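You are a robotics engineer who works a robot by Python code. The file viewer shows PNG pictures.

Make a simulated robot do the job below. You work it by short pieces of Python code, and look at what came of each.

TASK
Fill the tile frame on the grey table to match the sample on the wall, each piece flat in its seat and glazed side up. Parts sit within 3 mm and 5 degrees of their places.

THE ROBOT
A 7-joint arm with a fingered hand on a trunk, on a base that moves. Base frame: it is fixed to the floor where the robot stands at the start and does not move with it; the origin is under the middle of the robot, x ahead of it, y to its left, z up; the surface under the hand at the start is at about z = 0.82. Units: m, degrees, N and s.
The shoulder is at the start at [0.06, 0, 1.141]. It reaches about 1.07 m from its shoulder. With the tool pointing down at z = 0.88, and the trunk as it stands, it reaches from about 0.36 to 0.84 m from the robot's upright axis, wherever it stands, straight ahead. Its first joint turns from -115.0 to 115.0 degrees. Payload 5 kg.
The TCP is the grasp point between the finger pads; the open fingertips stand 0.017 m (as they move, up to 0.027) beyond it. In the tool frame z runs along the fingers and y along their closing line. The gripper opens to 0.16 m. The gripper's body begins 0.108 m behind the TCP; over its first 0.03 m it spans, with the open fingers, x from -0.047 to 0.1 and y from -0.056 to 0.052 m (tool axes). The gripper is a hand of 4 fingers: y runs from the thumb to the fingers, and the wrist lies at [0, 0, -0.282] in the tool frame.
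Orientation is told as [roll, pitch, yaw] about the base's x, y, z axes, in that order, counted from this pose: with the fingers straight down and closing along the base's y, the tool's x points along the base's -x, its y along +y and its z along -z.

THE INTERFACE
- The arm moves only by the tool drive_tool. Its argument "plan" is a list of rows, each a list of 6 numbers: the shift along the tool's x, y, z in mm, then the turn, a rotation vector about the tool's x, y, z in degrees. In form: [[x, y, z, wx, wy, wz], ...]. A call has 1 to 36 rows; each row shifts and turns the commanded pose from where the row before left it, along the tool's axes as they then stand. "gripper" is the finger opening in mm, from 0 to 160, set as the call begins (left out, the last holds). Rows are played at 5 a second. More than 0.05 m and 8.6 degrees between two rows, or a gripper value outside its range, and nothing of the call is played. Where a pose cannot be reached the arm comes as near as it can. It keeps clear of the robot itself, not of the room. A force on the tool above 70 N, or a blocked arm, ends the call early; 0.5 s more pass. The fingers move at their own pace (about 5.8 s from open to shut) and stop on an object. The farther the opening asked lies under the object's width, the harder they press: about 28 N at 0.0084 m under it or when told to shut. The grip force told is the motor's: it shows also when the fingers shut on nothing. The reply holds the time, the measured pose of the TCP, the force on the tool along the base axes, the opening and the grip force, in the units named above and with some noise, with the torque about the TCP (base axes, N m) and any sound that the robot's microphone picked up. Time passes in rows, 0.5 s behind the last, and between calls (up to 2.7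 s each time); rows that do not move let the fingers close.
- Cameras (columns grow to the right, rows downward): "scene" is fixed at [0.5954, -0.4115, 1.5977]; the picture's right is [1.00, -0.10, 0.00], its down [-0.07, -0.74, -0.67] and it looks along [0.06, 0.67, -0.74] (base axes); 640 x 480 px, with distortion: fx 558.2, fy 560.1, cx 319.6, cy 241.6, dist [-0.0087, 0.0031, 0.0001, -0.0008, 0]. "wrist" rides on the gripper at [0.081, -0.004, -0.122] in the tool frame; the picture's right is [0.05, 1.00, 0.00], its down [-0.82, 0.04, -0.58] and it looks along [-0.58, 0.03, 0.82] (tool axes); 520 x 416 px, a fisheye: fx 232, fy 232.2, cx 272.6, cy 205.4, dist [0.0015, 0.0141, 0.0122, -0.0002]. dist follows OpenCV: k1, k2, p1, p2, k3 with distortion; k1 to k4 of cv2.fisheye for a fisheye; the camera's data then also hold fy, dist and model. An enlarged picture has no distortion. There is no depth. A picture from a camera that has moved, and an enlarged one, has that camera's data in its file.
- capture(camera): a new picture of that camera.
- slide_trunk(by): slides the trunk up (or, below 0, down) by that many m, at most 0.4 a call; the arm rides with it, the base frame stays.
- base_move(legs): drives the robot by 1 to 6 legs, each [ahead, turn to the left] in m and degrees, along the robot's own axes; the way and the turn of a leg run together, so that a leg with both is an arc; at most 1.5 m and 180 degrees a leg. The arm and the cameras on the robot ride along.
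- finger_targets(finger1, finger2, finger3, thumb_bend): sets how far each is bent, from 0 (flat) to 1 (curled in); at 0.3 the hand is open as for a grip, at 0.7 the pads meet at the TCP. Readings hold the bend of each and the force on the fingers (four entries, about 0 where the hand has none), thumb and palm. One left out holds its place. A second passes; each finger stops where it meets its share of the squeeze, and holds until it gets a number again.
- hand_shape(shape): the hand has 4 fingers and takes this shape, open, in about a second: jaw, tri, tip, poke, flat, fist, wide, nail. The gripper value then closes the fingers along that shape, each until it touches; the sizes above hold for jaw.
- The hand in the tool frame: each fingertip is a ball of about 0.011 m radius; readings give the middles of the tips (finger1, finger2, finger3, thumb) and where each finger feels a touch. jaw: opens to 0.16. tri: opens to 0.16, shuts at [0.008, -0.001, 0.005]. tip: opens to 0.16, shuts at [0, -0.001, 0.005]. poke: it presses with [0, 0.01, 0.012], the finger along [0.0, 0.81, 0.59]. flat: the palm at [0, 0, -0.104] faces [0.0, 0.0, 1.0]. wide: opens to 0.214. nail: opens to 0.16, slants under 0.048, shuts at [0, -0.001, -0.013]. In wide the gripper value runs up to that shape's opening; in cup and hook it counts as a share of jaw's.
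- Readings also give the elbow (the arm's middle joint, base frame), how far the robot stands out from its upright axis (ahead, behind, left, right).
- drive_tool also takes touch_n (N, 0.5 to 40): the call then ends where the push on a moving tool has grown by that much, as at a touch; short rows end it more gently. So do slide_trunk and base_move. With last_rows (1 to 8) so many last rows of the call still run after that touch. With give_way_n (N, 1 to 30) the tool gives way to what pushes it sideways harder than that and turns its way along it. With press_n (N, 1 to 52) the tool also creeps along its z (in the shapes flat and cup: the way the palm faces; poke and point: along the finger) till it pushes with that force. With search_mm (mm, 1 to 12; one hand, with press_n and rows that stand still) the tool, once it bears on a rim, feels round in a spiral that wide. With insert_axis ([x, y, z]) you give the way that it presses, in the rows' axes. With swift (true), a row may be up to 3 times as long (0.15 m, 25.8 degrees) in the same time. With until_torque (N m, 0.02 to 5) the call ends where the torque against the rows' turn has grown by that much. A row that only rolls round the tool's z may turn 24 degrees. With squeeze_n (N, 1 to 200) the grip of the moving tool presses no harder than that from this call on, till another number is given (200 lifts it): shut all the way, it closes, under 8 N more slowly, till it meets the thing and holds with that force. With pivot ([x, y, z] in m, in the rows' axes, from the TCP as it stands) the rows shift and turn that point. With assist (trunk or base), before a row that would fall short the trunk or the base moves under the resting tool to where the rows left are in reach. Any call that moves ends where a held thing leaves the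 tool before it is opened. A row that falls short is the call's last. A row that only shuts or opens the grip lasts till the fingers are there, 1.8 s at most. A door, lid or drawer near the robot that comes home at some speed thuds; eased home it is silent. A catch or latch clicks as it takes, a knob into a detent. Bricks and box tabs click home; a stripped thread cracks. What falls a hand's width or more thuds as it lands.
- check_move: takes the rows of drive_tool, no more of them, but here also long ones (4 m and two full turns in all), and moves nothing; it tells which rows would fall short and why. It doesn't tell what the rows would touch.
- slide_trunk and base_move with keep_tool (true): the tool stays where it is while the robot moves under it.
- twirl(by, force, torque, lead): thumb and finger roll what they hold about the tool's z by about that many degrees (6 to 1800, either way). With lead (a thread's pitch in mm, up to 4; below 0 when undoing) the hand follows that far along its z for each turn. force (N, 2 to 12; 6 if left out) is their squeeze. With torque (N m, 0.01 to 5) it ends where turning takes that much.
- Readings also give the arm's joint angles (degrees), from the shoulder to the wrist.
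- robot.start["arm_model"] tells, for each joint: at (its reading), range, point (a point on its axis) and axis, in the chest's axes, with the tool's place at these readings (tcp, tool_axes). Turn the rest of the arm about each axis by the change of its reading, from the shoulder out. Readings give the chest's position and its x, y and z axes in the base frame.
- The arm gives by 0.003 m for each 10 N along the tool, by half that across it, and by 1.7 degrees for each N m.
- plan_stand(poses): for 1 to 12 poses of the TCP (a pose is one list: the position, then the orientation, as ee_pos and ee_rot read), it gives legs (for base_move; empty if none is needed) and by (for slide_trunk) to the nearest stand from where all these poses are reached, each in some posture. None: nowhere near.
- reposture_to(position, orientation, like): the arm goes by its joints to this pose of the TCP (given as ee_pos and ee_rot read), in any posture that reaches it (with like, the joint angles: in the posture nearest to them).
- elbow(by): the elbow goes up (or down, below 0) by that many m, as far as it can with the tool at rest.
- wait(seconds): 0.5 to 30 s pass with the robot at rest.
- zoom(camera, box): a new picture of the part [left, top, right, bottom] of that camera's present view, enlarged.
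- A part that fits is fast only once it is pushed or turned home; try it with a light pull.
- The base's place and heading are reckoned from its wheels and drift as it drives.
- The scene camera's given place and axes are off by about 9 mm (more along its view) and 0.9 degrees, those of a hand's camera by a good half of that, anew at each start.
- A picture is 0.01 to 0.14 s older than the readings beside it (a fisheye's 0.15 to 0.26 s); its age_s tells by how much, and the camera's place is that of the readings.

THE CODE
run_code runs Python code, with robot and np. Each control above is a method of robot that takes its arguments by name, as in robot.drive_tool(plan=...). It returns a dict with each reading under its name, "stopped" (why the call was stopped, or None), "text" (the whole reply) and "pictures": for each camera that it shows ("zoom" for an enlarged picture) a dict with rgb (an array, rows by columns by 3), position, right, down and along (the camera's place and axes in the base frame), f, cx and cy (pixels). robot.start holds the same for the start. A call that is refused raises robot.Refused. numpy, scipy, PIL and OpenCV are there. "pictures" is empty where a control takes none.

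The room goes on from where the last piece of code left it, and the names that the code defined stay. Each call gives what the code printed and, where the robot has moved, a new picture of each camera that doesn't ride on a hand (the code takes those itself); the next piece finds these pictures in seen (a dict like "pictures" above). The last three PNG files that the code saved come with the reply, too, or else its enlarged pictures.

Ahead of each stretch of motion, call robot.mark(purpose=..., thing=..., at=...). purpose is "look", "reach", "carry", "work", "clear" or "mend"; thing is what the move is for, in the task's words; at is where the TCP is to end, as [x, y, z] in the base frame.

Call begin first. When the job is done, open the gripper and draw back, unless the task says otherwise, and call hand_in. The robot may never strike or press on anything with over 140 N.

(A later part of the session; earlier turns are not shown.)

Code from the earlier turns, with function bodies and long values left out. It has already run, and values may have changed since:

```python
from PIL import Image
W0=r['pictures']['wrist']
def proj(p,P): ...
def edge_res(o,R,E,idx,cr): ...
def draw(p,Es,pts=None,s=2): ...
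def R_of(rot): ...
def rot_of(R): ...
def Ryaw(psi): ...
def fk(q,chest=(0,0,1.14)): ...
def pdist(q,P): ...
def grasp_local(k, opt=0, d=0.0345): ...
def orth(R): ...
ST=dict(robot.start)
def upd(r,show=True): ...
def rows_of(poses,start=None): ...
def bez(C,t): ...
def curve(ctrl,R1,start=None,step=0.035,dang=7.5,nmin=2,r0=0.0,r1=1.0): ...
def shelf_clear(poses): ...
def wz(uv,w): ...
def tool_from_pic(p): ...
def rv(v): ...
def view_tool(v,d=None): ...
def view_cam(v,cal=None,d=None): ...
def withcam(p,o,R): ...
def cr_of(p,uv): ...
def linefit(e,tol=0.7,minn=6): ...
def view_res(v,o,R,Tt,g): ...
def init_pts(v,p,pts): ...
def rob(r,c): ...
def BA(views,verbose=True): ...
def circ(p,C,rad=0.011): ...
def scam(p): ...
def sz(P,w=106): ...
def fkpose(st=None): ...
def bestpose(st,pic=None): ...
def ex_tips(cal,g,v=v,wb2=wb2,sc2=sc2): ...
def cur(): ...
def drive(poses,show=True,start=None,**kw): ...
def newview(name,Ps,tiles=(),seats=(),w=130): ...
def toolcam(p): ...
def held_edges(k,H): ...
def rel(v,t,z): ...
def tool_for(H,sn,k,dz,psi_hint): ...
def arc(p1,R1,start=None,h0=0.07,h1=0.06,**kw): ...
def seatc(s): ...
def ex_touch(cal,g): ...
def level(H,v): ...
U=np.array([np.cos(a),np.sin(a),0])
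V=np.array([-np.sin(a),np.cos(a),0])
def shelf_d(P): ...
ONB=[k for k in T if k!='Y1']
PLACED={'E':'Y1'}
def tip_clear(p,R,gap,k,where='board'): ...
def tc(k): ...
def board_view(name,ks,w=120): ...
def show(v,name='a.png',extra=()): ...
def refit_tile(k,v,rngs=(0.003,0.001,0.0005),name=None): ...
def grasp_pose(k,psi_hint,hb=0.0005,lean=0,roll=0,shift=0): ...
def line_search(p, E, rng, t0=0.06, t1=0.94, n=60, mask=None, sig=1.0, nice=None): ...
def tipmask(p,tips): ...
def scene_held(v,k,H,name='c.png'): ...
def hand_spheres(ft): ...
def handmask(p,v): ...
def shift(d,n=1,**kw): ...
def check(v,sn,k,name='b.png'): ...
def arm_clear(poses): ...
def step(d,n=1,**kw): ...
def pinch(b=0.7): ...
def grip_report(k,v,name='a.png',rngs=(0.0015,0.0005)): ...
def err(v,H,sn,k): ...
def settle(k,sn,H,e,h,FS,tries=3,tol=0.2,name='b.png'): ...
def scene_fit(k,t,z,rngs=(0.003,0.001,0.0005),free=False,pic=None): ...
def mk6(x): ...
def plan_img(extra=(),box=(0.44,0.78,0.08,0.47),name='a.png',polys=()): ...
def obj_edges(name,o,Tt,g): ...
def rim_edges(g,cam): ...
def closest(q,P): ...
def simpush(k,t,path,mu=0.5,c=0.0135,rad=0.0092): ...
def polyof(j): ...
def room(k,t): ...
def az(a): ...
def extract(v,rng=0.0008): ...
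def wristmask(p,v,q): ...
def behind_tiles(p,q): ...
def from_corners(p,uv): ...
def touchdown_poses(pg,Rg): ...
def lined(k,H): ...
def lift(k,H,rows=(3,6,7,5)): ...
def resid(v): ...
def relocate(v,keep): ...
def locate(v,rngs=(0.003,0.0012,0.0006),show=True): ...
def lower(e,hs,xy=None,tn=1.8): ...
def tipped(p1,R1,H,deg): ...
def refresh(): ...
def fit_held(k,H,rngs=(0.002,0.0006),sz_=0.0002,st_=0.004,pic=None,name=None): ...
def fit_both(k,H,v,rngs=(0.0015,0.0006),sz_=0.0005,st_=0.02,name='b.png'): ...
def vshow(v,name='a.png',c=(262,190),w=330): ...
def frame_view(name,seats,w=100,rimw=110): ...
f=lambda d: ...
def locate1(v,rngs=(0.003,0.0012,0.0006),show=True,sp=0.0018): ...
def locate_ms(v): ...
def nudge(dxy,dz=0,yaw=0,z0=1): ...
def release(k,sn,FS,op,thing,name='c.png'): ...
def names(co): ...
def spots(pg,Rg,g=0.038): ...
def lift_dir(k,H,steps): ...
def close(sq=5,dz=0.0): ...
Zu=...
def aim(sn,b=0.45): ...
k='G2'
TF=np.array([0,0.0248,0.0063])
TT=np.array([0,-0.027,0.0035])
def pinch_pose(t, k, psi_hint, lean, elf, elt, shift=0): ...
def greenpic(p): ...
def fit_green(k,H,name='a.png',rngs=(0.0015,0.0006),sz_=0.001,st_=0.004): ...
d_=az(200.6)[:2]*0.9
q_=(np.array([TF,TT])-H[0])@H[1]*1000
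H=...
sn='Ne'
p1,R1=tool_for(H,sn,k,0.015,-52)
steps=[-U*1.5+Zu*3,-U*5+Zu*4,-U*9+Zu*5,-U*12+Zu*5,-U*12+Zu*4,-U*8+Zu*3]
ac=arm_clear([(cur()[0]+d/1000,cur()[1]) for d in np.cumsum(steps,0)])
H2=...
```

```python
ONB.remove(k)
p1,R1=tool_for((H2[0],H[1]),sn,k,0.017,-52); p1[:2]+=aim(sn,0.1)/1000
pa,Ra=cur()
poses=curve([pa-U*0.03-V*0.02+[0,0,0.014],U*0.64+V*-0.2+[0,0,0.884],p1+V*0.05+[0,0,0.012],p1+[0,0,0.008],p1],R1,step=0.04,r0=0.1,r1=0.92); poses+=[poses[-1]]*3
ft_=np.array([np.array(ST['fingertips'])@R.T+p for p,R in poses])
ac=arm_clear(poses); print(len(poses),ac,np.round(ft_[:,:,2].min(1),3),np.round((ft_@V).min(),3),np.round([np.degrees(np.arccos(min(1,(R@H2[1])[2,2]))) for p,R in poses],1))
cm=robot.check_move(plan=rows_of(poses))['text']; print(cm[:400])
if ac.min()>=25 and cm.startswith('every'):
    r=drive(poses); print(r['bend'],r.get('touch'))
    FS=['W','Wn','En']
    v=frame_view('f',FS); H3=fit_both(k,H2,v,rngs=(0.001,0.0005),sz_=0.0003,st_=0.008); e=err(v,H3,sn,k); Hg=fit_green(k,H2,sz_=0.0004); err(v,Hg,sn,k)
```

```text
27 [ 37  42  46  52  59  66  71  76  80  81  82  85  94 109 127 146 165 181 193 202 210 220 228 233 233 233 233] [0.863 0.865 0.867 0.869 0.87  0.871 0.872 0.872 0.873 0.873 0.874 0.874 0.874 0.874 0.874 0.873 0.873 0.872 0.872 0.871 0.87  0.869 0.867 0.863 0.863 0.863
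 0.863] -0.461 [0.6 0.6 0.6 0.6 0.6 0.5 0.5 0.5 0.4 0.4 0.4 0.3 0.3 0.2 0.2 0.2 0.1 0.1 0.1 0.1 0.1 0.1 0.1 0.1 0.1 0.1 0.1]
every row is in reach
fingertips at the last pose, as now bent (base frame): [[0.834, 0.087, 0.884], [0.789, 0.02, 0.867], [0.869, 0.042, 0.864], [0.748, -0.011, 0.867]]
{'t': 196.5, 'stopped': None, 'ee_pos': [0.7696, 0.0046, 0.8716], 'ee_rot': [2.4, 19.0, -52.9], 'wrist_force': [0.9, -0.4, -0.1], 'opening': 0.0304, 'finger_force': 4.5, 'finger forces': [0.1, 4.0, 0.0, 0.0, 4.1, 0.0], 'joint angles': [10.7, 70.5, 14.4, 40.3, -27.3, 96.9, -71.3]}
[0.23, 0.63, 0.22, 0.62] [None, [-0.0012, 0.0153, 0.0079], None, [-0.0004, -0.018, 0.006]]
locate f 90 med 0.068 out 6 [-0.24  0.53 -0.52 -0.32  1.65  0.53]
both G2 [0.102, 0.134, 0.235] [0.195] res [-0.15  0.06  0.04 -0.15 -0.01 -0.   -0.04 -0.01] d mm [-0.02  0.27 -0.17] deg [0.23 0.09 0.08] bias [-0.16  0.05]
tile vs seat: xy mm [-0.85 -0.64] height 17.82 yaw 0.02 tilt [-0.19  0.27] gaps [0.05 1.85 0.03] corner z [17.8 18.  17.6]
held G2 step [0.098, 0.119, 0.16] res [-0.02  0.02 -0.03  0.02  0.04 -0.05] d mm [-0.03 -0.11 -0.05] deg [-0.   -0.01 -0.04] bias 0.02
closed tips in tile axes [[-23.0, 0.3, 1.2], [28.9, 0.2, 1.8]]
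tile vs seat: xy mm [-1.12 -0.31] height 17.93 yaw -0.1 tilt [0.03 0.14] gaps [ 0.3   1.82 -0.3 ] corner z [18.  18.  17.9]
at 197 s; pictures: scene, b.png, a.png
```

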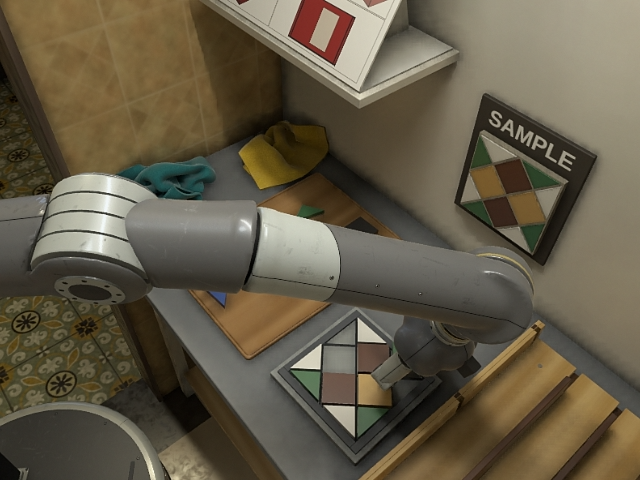

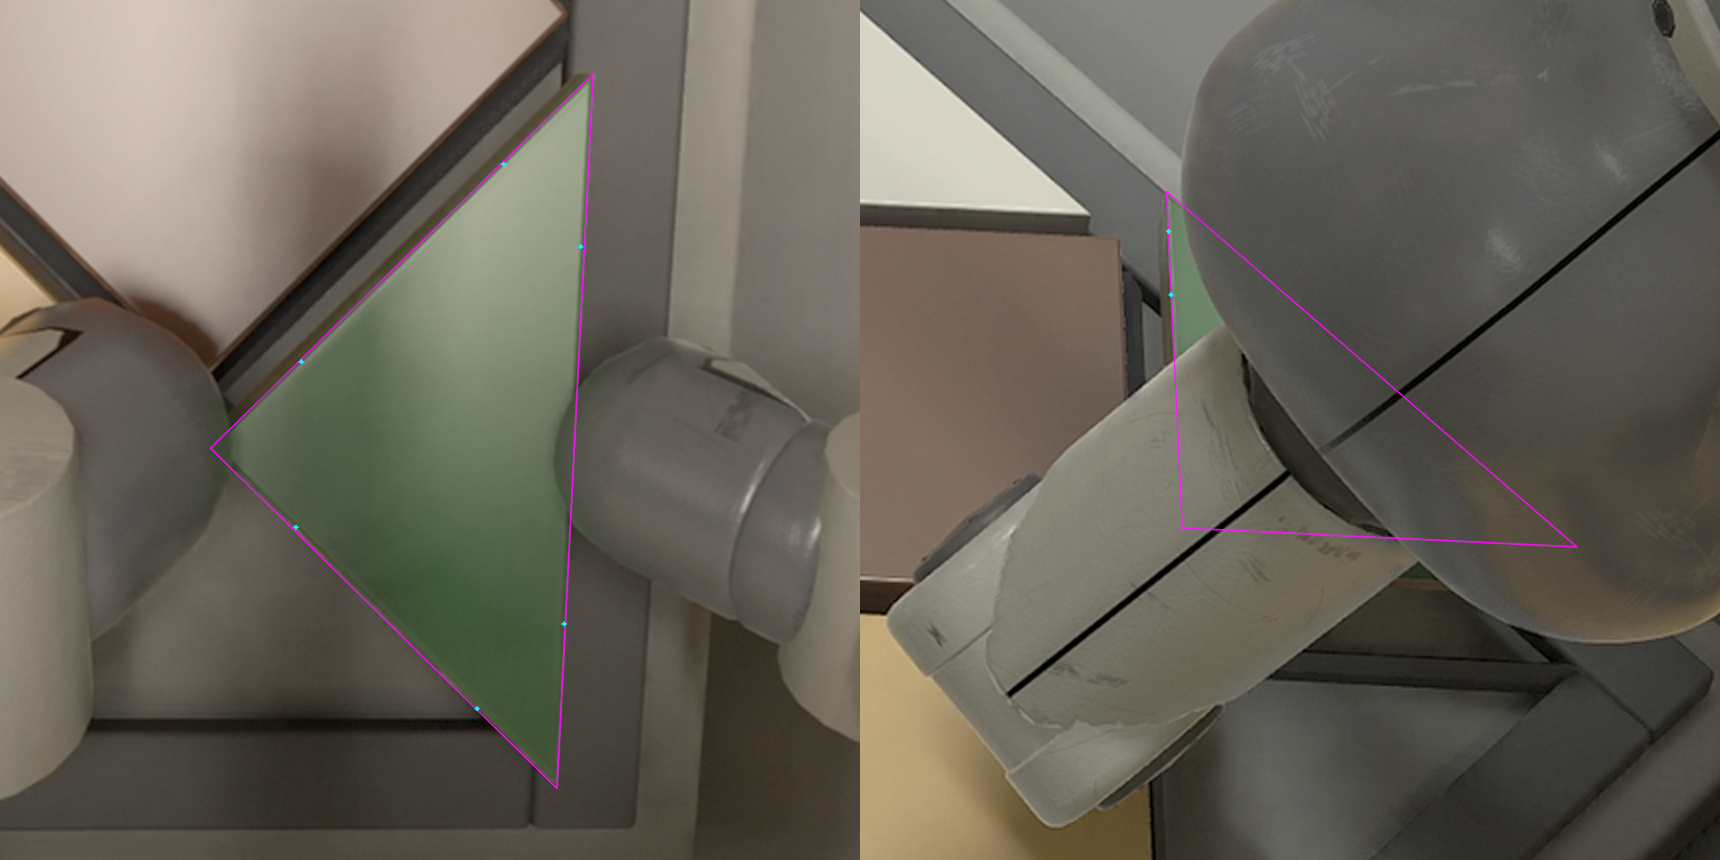

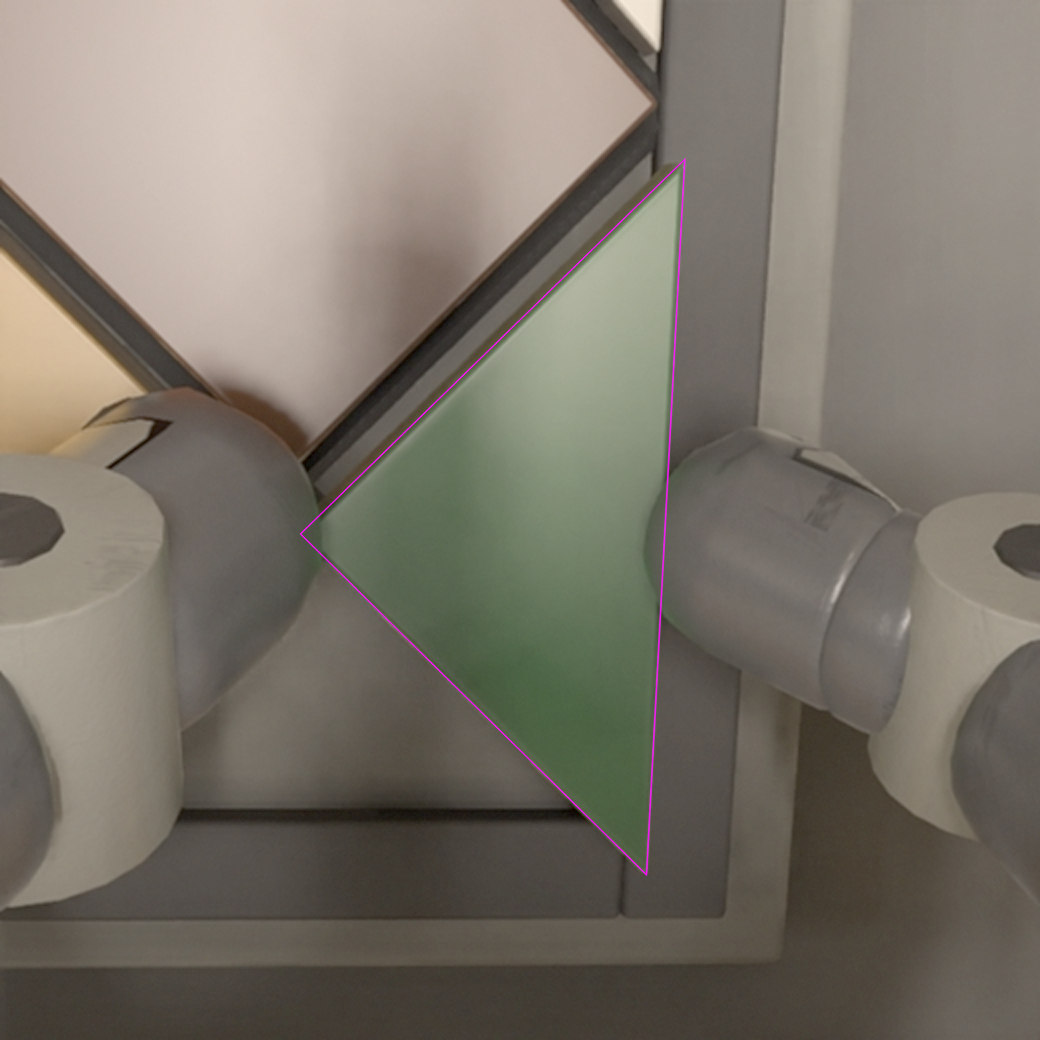

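```python
nudge([0.9,0.25],-3.0,z0=3)
v=frame_view('f',FS); Hg=fit_green(k,H2,sz_=0.0004); e=err(v,Hg,sn,k)
```

```text
{'t': 197.4, 'stopped': None, 'ee_pos': [0.7722, 0.0048, 0.869], 'ee_rot': [2.2, 19.0, -52.8], 'wrist_force': [0.6, 0.7, 0.2], 'opening': 0.0304, 'finger_force': 5.1, 'finger forces': [0.0, 4.1, 0.1, 0.1, 5.0, 0.0], 'joint angles': [10.4, 71.3, 14.3, 39.0, -27.5, 97.5, -71.5]}
[None, [-0.0014, 0.0149, 0.0073], None, [-0.001, -0.0195, 0.0077]]
locate f 86 med 0.052 out 6 [-0.59  0.48 -0.85 -0.64  1.41  0.33]
held G2 step [0.117, 0.123, 0.119] res [-0.03  0.03 -0.03  0.02  0.07 -0.08] d mm [-0.07 -0.08 -0.04] deg [ 0.01 -0.01  0.01] bias 0.03
closed tips in tile axes [[-22.9, 0.3, 1.2], [29.0, 0.1, 1.8]]
tile vs seat: xy mm [0.92 0.92] height 15.14 yaw -0.04 tilt [0.   0.14] gaps [ 1.8  -0.51  1.59] corner z [15.2 15.2 15.1]
at 197 s; pictures: scene, a.png
```

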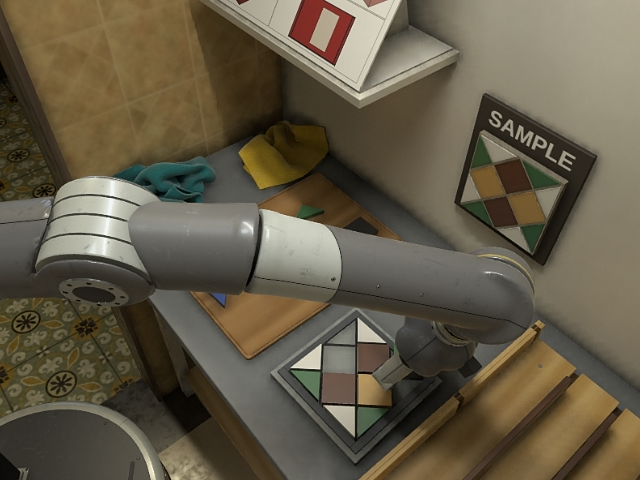

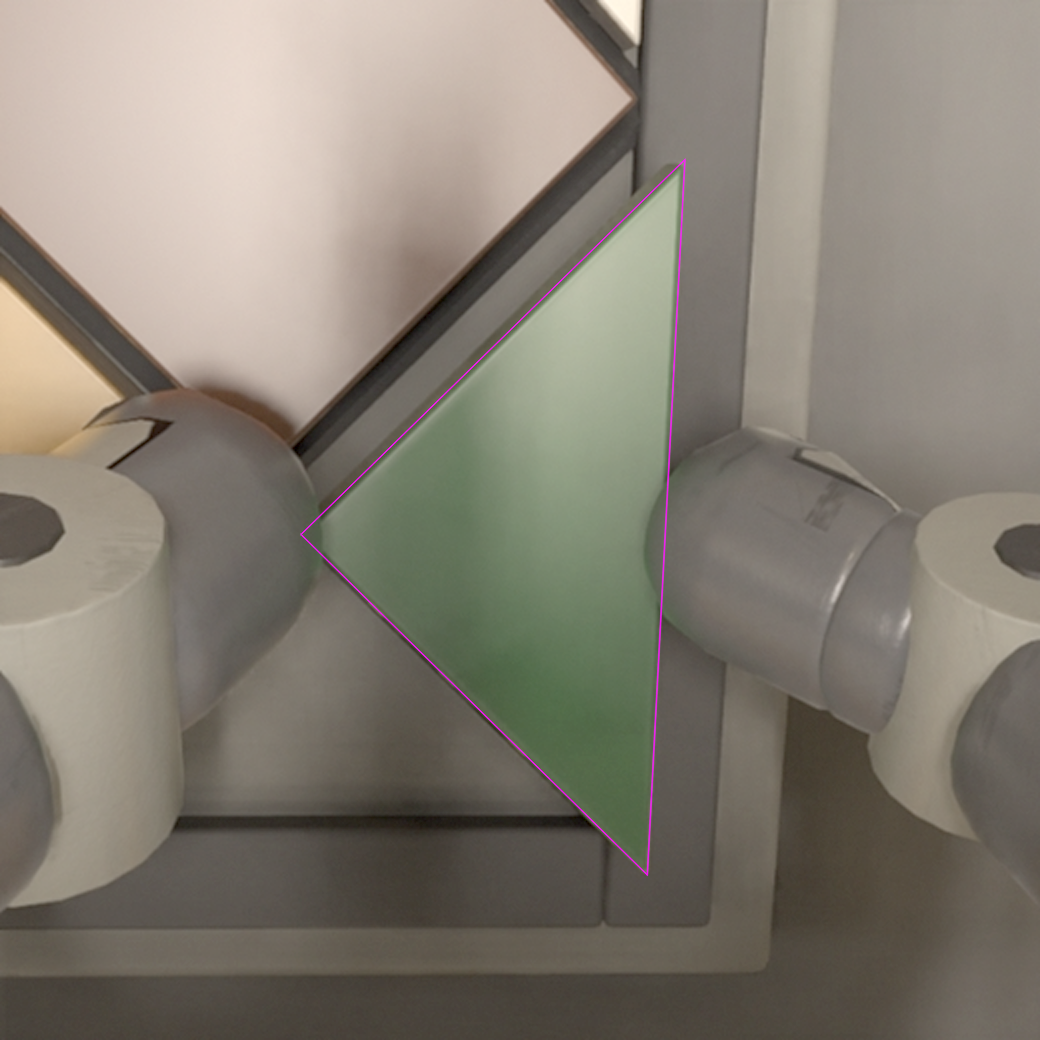

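```python
nudge([-0.65,-0.65],0.1,z0=3)
v=frame_view('f',FS); Hg=fit_green(k,H2,sz_=0.0004); e=err(v,Hg,sn,k)
if e['gap']>0.3:
    v=release(k,sn,FS,37,'green triangle tile')
```

```text
{'t': 198.3, 'stopped': None, 'ee_pos': [0.7718, 0.0038, 0.8685], 'ee_rot': [2.4, 19.0, -52.8], 'wrist_force': [0.7, 0.0, 0.2], 'opening': 0.0304, 'finger_force': 5.0, 'finger forces': [0.0, 4.2, 0.0, 0.0, 4.7, 0.0], 'joint angles': [10.5, 71.3, 14.3, 39.1, -27.5, 97.5, -71.6]}
[None, [-0.0002, 0.0154, 0.0083], None, [-0.0007, -0.0188, 0.0079]]
locate f 78 med 0.064 out 7 [ 0.02  0.53 -0.57 -1.41  0.52 -0.08]
held G2 step [0.099, 0.12, 0.116] res [-0.03  0.02 -0.03  0.02  0.05 -0.06] d mm [-0.09 -0.09 -0.06] deg [ 0.   -0.01 -0.03] bias 0.01
closed tips in tile axes [[-22.9, 0.3, 1.2], [29.0, 0.1, 1.8]]
tile vs seat: xy mm [ 0.89 -0.17] height 15.14 yaw -0.09 tilt [0.02 0.16] gaps [0.7  0.15 1.69] corner z [15.2 15.2 15. ]
at 198 s; pictures: scene, a.png
```

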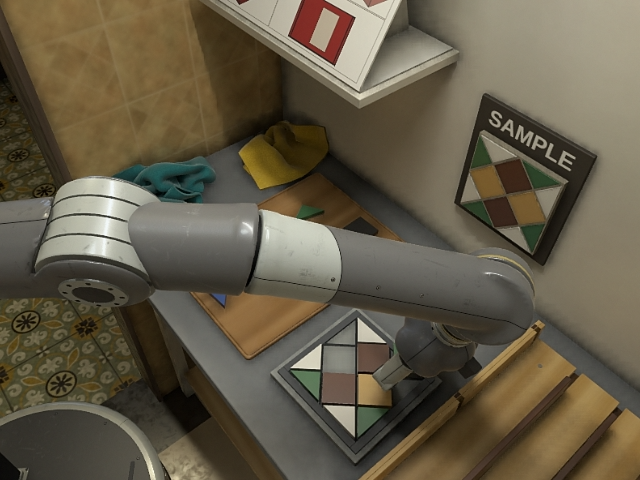

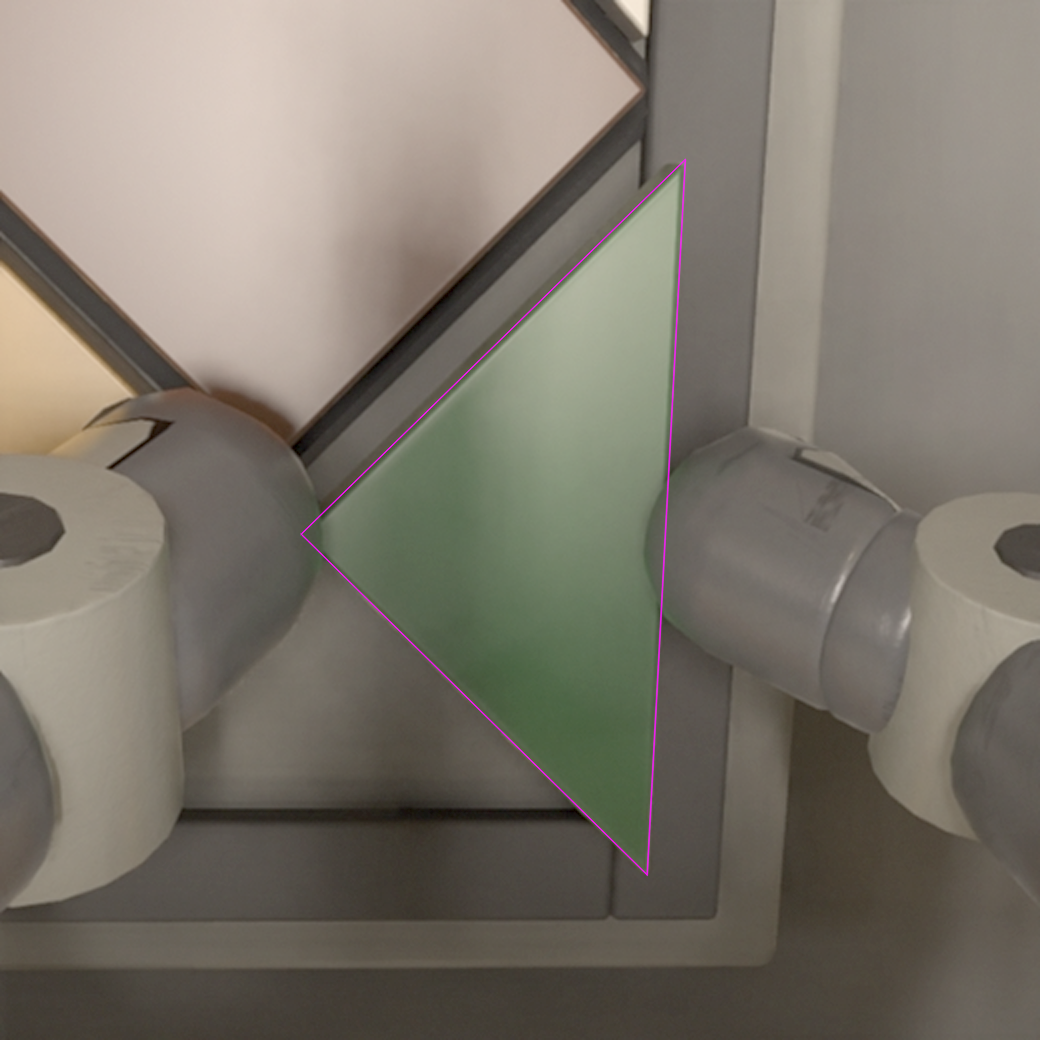

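```python
nudge([-0.6,-0.02],0.1,z0=3)
v=frame_view('f',FS); Hg=fit_green(k,H2,sz_=0.0004); e=err(v,Hg,sn,k)
if e['gap']>0.25:
    v=release(k,sn,FS,37,'green triangle tile')
```

```text
{'t': 199.2, 'stopped': None, 'ee_pos': [0.7718, 0.0038, 0.8685], 'ee_rot': [2.4, 19.0, -52.8], 'wrist_force': [0.3, -0.4, -0.2], 'opening': 0.0304, 'finger_force': 5.4, 'finger forces': [0.0, 4.2, 0.2, 0.0, 5.0, 0.1], 'joint angles': [10.5, 71.3, 14.3, 39.1, -27.5, 97.5, -71.6]}
[None, [-0.0021, 0.015, 0.0076], None, [-0.0013, -0.0192, 0.0082]]
locate f 76 med 0.067 out 7 [ 0.01  0.55 -0.55 -1.35  0.53  0.25]
held G2 step [0.101, 0.121, 0.117] res [-0.02  0.01 -0.04  0.03  0.06 -0.06] d mm [-0.08 -0.08 -0.05] deg [-0.01 -0.01  0.04] bias 0.02
closed tips in tile axes [[-22.9, 0.3, 1.2], [29.0, 0.1, 1.8]]
tile vs seat: xy mm [ 0.88 -0.14] height 15.16 yaw -0.01 tilt [0.03 0.15] gaps [0.77 0.19 1.69] corner z [15.2 15.2 15.1]
at 199 s; pictures: scene, a.png
```

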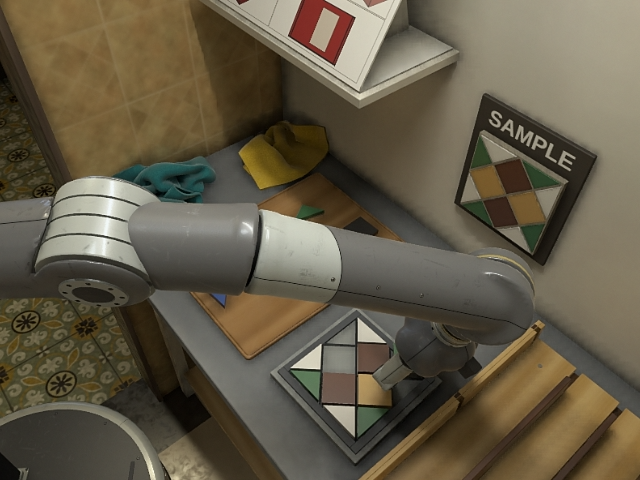

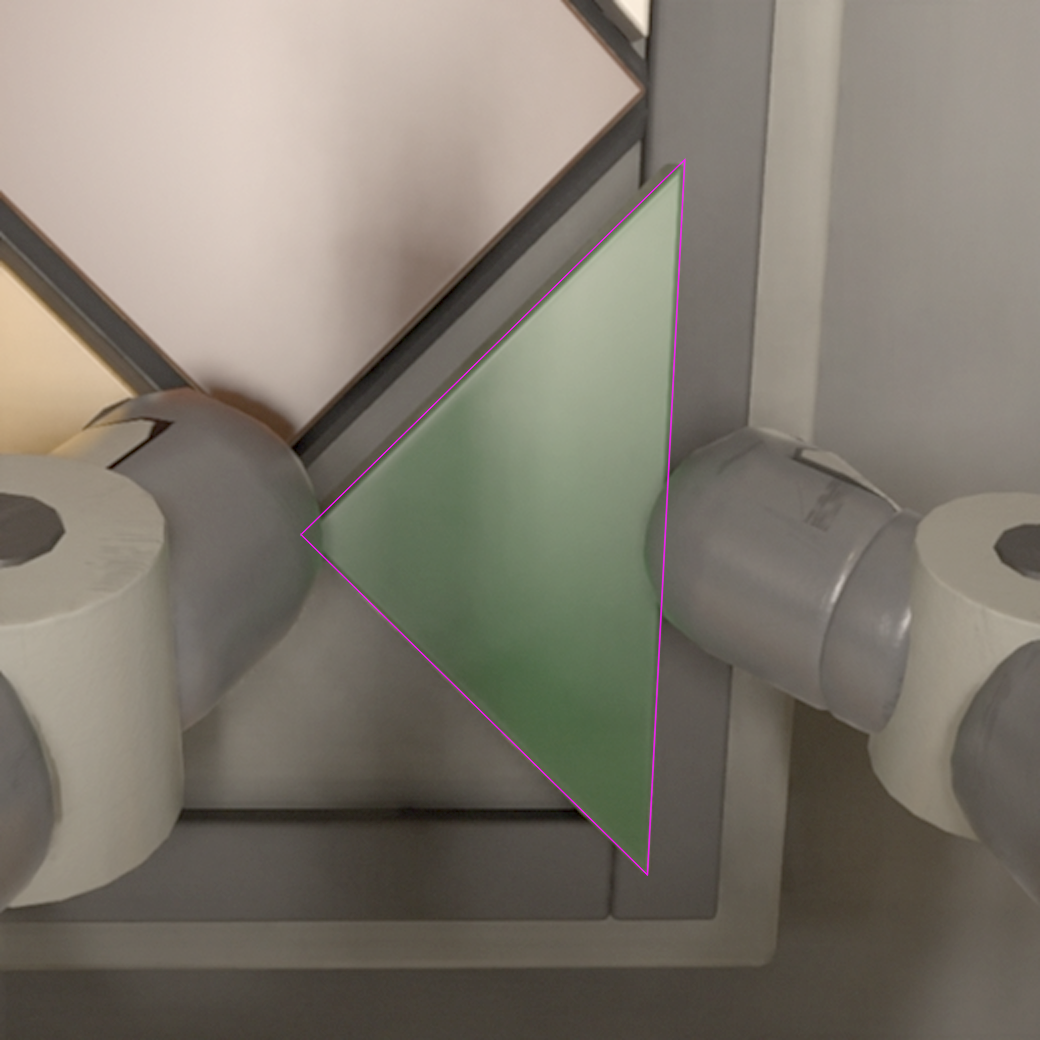

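```python
nudge([-0.15,0.0],0.45,z0=3)
v=frame_view('f',FS); Hg=fit_green(k,H2,sz_=0.0004); e=err(v,Hg,sn,k)
if e['gap']>0.25:
    v=release(k,sn,FS,37,'green triangle tile')
```

```text
{'t': 200.1, 'stopped': None, 'ee_pos': [0.771, 0.0041, 0.8689], 'ee_rot': [2.4, 19.0, -52.8], 'wrist_force': [0.2, -0.5, 0.0], 'opening': 0.0304, 'finger_force': 4.6, 'finger forces': [0.0, 4.2, 0.0, 0.1, 4.7, 0.0], 'joint angles': [10.6, 71.0, 14.3, 39.7, -27.4, 97.0, -71.4]}
[None, [-0.0015, 0.0155, 0.0079], None, [-0.0009, -0.0192, 0.0065]]
locate f 78 med 0.059 out 7 [-0.21  1.02 -0.5  -0.17  1.23  0.62]
held G2 step [0.094, 0.117, 0.125] res [-0.03  0.02 -0.03  0.02  0.05 -0.06] d mm [-0.1  -0.08 -0.06] deg [ 0.   -0.01  0.02] bias 0.0
closed tips in tile axes [[-22.9, 0.3, 1.2], [29.0, 0.1, 1.8]]
tile vs seat: xy mm [ 0.01 -0.11] height 15.16 yaw -0.01 tilt [-0.01  0.23] gaps [0.68 0.86 0.83] corner z [15.2 15.2 15. ]
{'t': 201.1, 'stopped': None, 'ee_pos': [0.7709, 0.0043, 0.869], 'ee_rot': [2.4, 19.0, -52.8], 'wrist_force': [0.2, 0.3, 1.4], 'opening': 0.036, 'finger_force': 0.0, 'finger forces': [0.0, 0.0, 0.1, 0.1, 0.5, 0.0], 'joint angles': [10.6, 71.0, 14.3, 39.7, -27.4, 97.1, -71.4]}
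[0.23, 0.62, 0.22, 0.6] [[0.0305, 0.1008, 0.0025], [-0.0006, 0.0269, 0.0065], [-0.0306, 0.1018, 0.0014], [-0.0002, -0.0311, 0.0037]] [None, None, None, [-0.0074, -0.0354, 0.0187]] 75, 0.24]
robot x, y, heading: [0.0015, 0.0028, 0.1]
stands out: [0.885, 0.302, 0.345, 0.345]
chest position: [-0.0004, -0.0009, 1.1406]
chest axes: [[1.0, 0.0, 0.0], [0.0, 1.0, 0.0], [0.0, 0.0, 1.0]]
locate f 86 med 0.054 out 5 [ 0.04  0.98 -0.65  0.29  0.6   0.89]
both G2 [0.285, 0.133, 0.263] [0.082] res [-0.03  0.01  0.03 -0.06 -0.05  0.02 -0.13  0.11] d mm [-0.33 -0.93 -0.53] deg [ 0.72 -0.55  0.16] bias [-0.05  0.09]
tile vs seat: xy mm [-0.31  0.75] height -0.53 yaw 0.15 tilt [-0.01  0.91] gaps [1.47 0.49 0.31] corner z [-0.3 -0.2 -1.1]
at 201 s; pictures: scene, a.png, c.png
```

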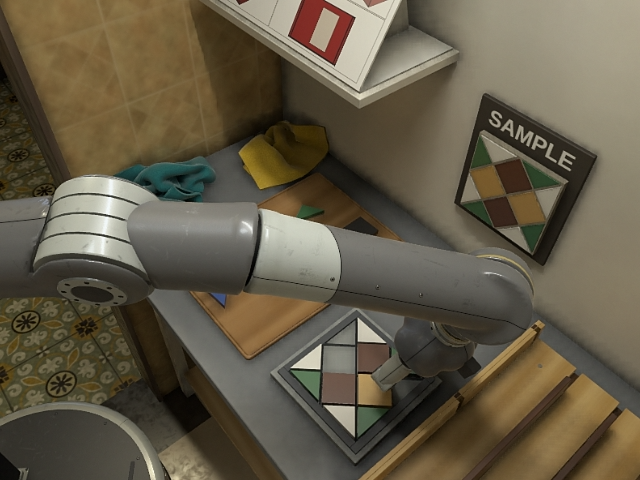

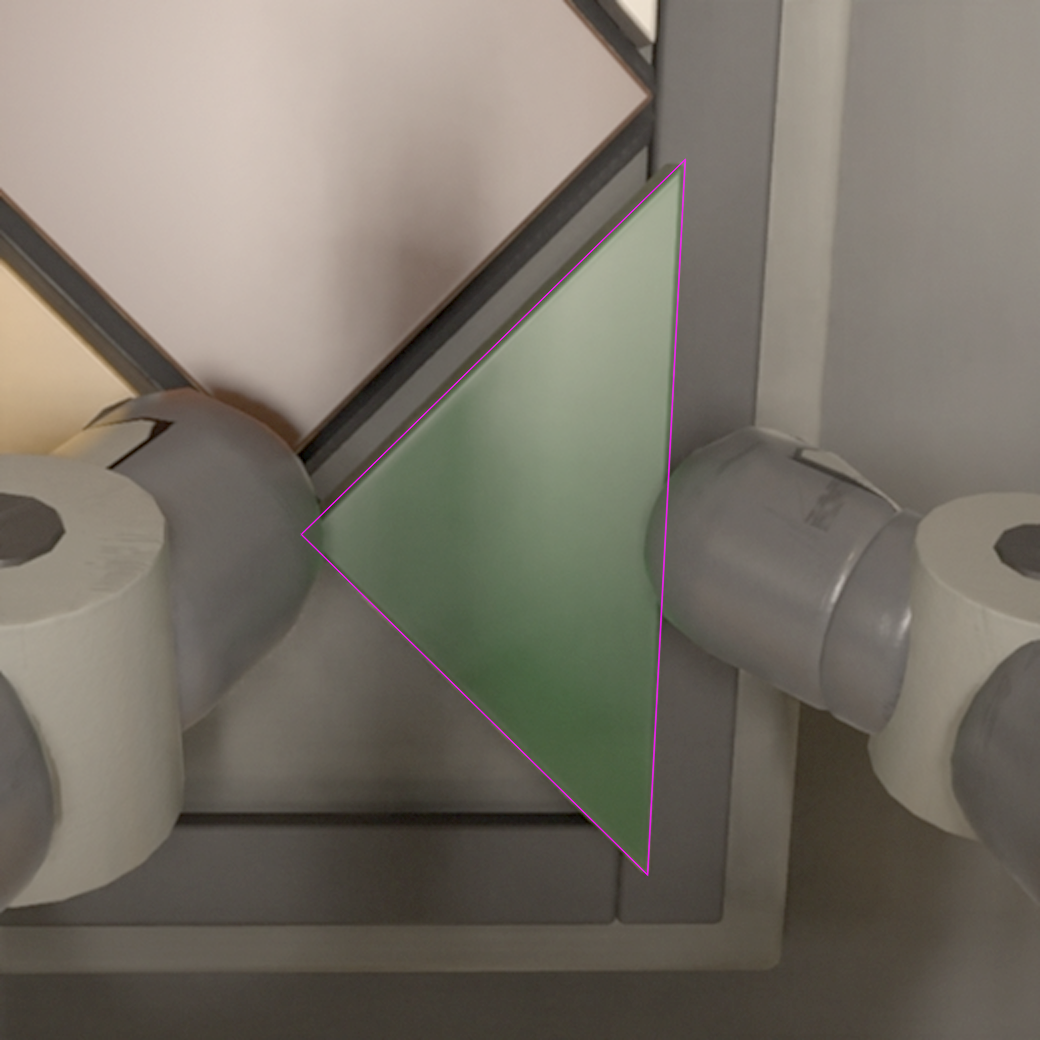

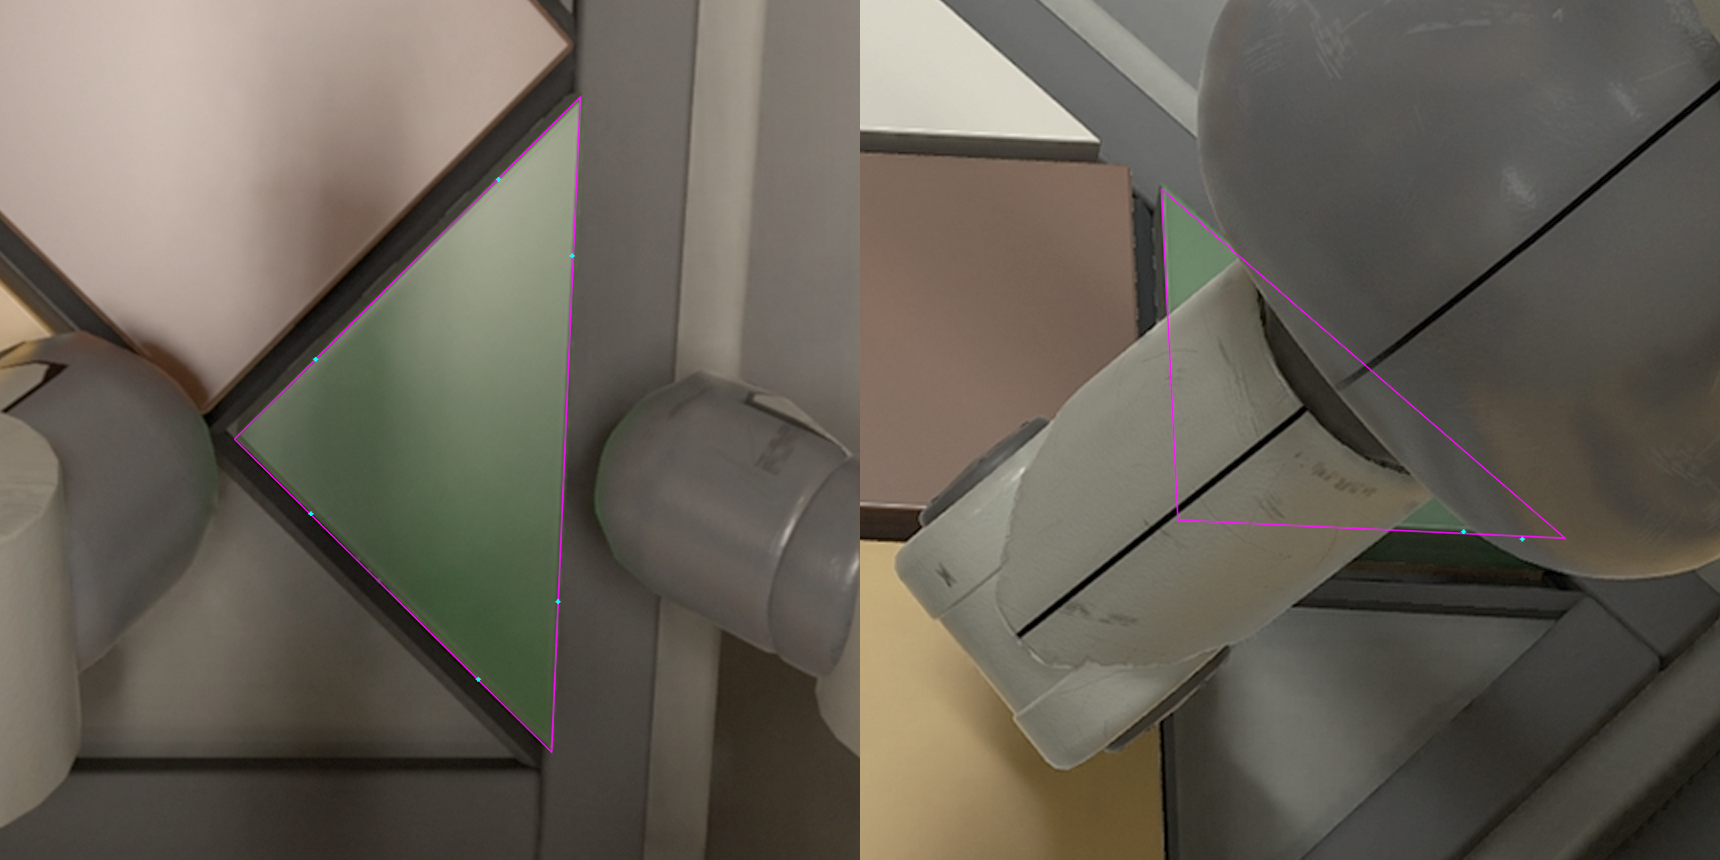

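```python
PLACED['Ne']='G2'
k='W3'; pg,Rg,gap=grasp_pose(k,-8,roll=-0.5); phv=pg+[0,0,0.017]
pa,Ra=cur()
poses=curve([pa+[0,0,0.035],pa+[-0.02,0,0.035],phv+[0.01,-0.03,0.035],phv+[0,0,0.02],phv],Rg,step=0.035,r0=0.06,r1=0.94); poses+=[poses[-1]]*3
ac=arm_clear(poses); print(ac,np.round([p[2] for p,R in poses],3),tip_clear(pg,Rg,0.038,k))
if ac.min()>25:
    robot.mark(purpose='reach',thing='white triangle tile',at=pg.tolist())
    r=drive(poses,gripper=38); print(r['bend'])
    v=board_view('w3',['W3','Y2','BL']); H=grip_report(k,v); print(lined(k,H), view_tool(v)[0]-pg, cur()[0]-pg)
    refresh()
```

```text
[233 221 201 176 141 106  76  57  53  56  59  61  61  61  61] [0.881 0.892 0.896 0.897 0.897 0.895 0.893 0.889 0.885 0.88  0.872 0.861 0.861 0.861 0.861] {'f2': (72.5, 'Y2'), 'th': (77.3, 'BL'), 'f1': (41.9, 'G3'), 'f3': (24.2, 'G3'), 'f1s': (50.6, 'G3'), 'f3s': (36.1, 'G3')}
{'t': 204.2, 'stopped': None, 'ee_pos': [0.5891, 0.2001, 0.8593], 'ee_rot': [0.9, -0.1, -7.9], 'wrist_force': [0.4, -0.5, -0.1], 'opening': 0.0356, 'finger_force': 0.2, 'finger forces': [0.0, 0.0, 0.1, 0.0, 0.0, 0.0], 'joint angles': [-4.9, 41.4, 20.3, 99.5, -31.7, 48.9, -60.4]}
[0.02, 0.61, 0.01, 0.61]
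locate w3 20 med 0.023 out 1 [-0.25 -0.54 -0.32 -0.03  0.59 -0.26]
held W3 step [0.168, 0.214, 0.193] res [-0.02  0.02  0.01 -0.01  0.   -0.  ] d mm [-0.1   0.04  0.  ] deg [-0.01 -0.01  0.05] bias 0.1
tips in tile axes mm [[33.3, -0.2, 18.1], [-27.0, -0.2, 16.8]]
(np.float64(-0.2067860351196091), np.float64(16.780373637479062)) [0.0003 0.0012 0.0159] [0.0004 0.0019 0.0161]
Y1 [ 0.7239 -0.0302] 82.6 [0.03 0.04 0.04 0.02 0.02 0.05 0.04 0.02]
    E vs seat [ 0.59 -0.01 -0.07]
G1 [ 0.6295 -0.0068] 37.0 [-0.09 -0.11 -0.12 -0.17 -0.07 -0.1 ]
    Sw vs seat [ 0.36  0.32 -0.69]
W1 [0.7238 0.066 ] 217.7 [0.04 0.02 0.05 0.03 0.   0.05]
    Nw vs seat [-0.83 -0.69 -0.04]
G4 [ 0.7071 -0.0712] 127.2 [-0.08 -0.11 -0.17 -0.14 -0.1  -0.11]
    Es vs seat [ 0.15 -0.01 -0.49]
B2 [ 0.6707 -0.0239] -7.2 [ 0.02  0.   -0.03 -0.01  0.01  0.01 -0.03 -0.01]
    S vs seat [ 0.64 -0.47  0.03]
B1 [0.7302 0.0233] 172.9 [-0.04 -0.02 -0.01 -0.01 -0.03 -0.03 -0.   -0.02]
    N vs seat [0.1  0.35 0.14]
W4 [ 0.6758 -0.0668] 38.1 [0.06 0.06 0.07 0.08 0.06 0.05]
    Se vs seat [0.26 0.31 0.33]
W2 [0.6334 0.0243] -52.3 [0.03 0.04 0.06 0.05 0.04 0.04]
    Ws vs seat [0.33 0.04 0.02]
G2 [0.7704 0.0079] 217.6 [-0.07 -0.07 -0.1  -0.1  -0.05 -0.06]
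    Ne vs seat [-0.62  1.2  -0.08]
at 204 s; pictures: scene, a.png
```

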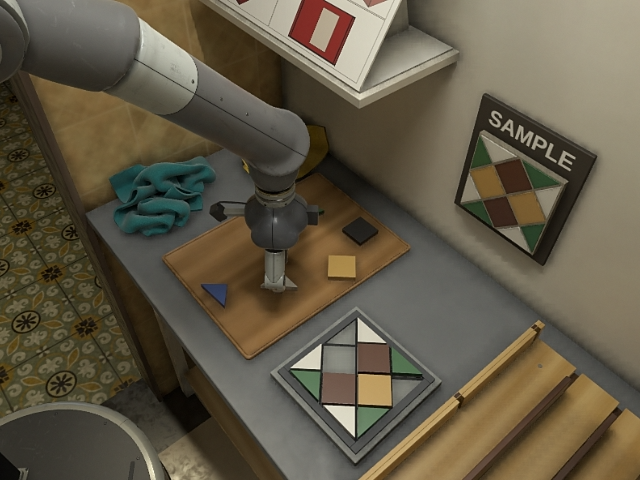

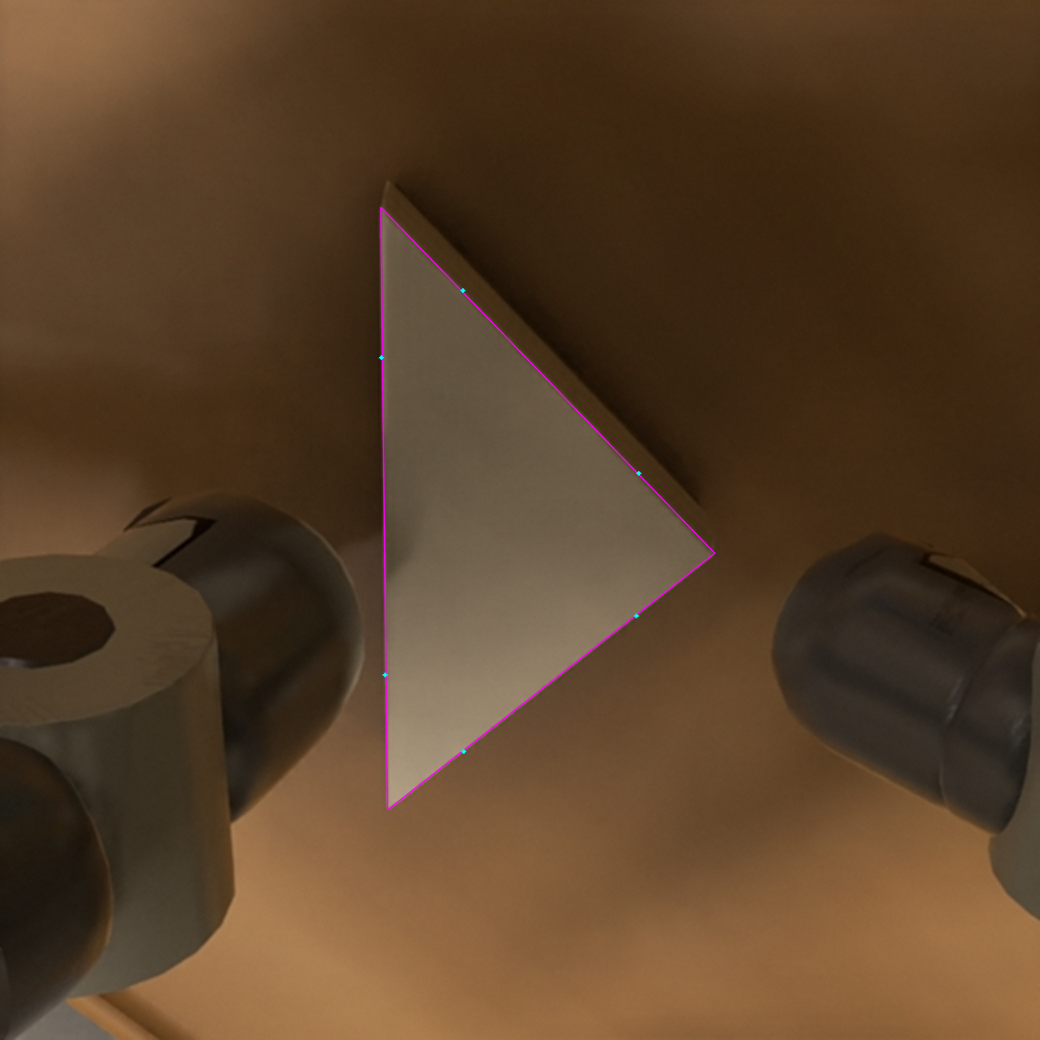

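```python
pc=scam(sz([0.765,0.005,0.845],100)); Image.fromarray((255*(draw(pc,[])/255.)**0.6).astype(np.uint8)).save('c.png')
r=drive(touchdown_poses(pg,Rg),start=view_tool(v),touch_n=2,gripper=39); print(r['bend'],r.get('touch'))
v=board_view('w3',['W3','Y2','BL']); H=grip_report(k,v); lat,el=lined(k,H); print(lat,el, view_tool(v)[0]-pg, cur()[0]-pg)
if abs(lat)<0.8 and el<3.0:
    close(dz=0.4 if el>2.4 else 0); v=board_view('w3',['Y2','BL','W3']); H=grip_report(k,v); print(lined(k,H))
    if 0.025<ST['opening']<0.031 and abs(lined(k,H)[0])<1.3 and lined(k,H)[1]<4:
        sn='En'; p1,R1=tool_for(H,sn,k,0.0135,38)
        robot.mark(purpose='carry',thing='white triangle tile',at=p1.tolist())
        H2,ok=lift(k,H); print(ok)
```

```text
{'t': 206.2, 'stopped': "stopped in row 7: the force on the tool changed by as much as was asked; the commanded pose now lies on the row's line, as far along as the tool got", 'ee_pos': [0.5899, 0.1991, 0.8445], 'ee_rot': [0.3, 0.0, -7.9], 'wrist_force': [1.0, 0.3, 0.5], 'opening': 0.0371, 'finger_force': 0.1, 'finger forces': [0.1, 0.0, 0.0, 0.1, 0.5, 0.0], 'joint angles': [-5.5, 42.9, 19.4, 99.5, -32.3, 47.6, -59.3]}
[0.02, 0.6, 0.01, 0.61] [None, None, None, [-0.0004, -0.0367, 0.019]]
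locate w3 20 med 0.043 out 1 [-0.05  0.29 -0.32  0.86 -1.29  1.37]
held W3 step [0.163, 0.217, 0.21] res [-0.03  0.03  0.02 -0.02 -0.    0.  ] d mm [-0.05  0.02  0.  ] deg [-0.01 -0.02  0.11] bias 0.09
tips in tile axes mm [[32.2, -0.2, 0.4], [-30.3, -0.2, 3.0]]
-0.16351373542721628 2.9837256603736124 [ 0.     -0.0009  0.0003] [-0.0001 -0.0014  0.0005]
{'t': 207.7, 'stopped': None, 'ee_pos': [0.588, 0.1979, 0.8448], 'ee_rot': [0.2, 0.0, -7.9], 'wrist_force': [0.7, -0.4, 1.8], 'opening': 0.0283, 'finger_force': 5.1, 'finger forces': [0.0, 4.9, 0.0, 0.0, 7.1, 0.0], 'joint angles': [-5.7, 42.9, 19.3, 99.6, -32.4, 47.5, -59.1]}
[0.16, 0.63, 0.14, 0.63] [[0.0301, 0.1057, -0.0001], [0.0005, 0.0245, 0.0063], [-0.0298, 0.1095, -0.0034], [-0.0001, -0.027, 0.0045]] [None, [0.0014, 0.0165, 0.0075], None, [-0.0006, -0.0208, 0.011]] [0.53, -1.16, 2.29]
locate w3 16 med 0.034 out 2 [ 0.53  0.09 -0.2   0.2  -0.04 -0.44]
held W3 step [0.157, 0.242, 0.2] res [-0.03  0.03  0.05 -0.05 -0.05  0.05] d mm [-1.41  0.62  0.01] deg [ 0.05 -0.08  0.23] bias 0.12
tips in tile axes mm [[27.5, -0.1, 1.3], [-24.0, 0.1, 3.0]]
(np.float64(-0.09121311532372395), np.float64(3.0083161497246107))
{'t': 208.8, 'stopped': None, 'ee_pos': [0.5899, 0.1982, 0.8657], 'ee_rot': [0.4, -0.1, -7.9], 'wrist_force': [0.4, 0.8, -0.1], 'opening': 0.0289, 'finger_force': 5.3, 'finger forces': [0.1, 5.2, 0.0, 0.1, 4.9, 0.1], 'joint angles': [-5.0, 40.8, 20.1, 99.6, -32.0, 49.8, -60.6]}
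[0.16, 0.63, 0.2, 0.63] [None, [0.0009, 0.0156, 0.0063], None, [0.0001, -0.0171, 0.0069]]
held W3 step [0.134, 0.166, 0.15] res [-0.02  0.02  0.02 -0.02 -0.01  0.01] d mm [0.15 0.01 0.02] deg [ 0.01 -0.17  0.13] bias 0.12
True
at 209 s; pictures: scene, c.png, a.png, b.png
```

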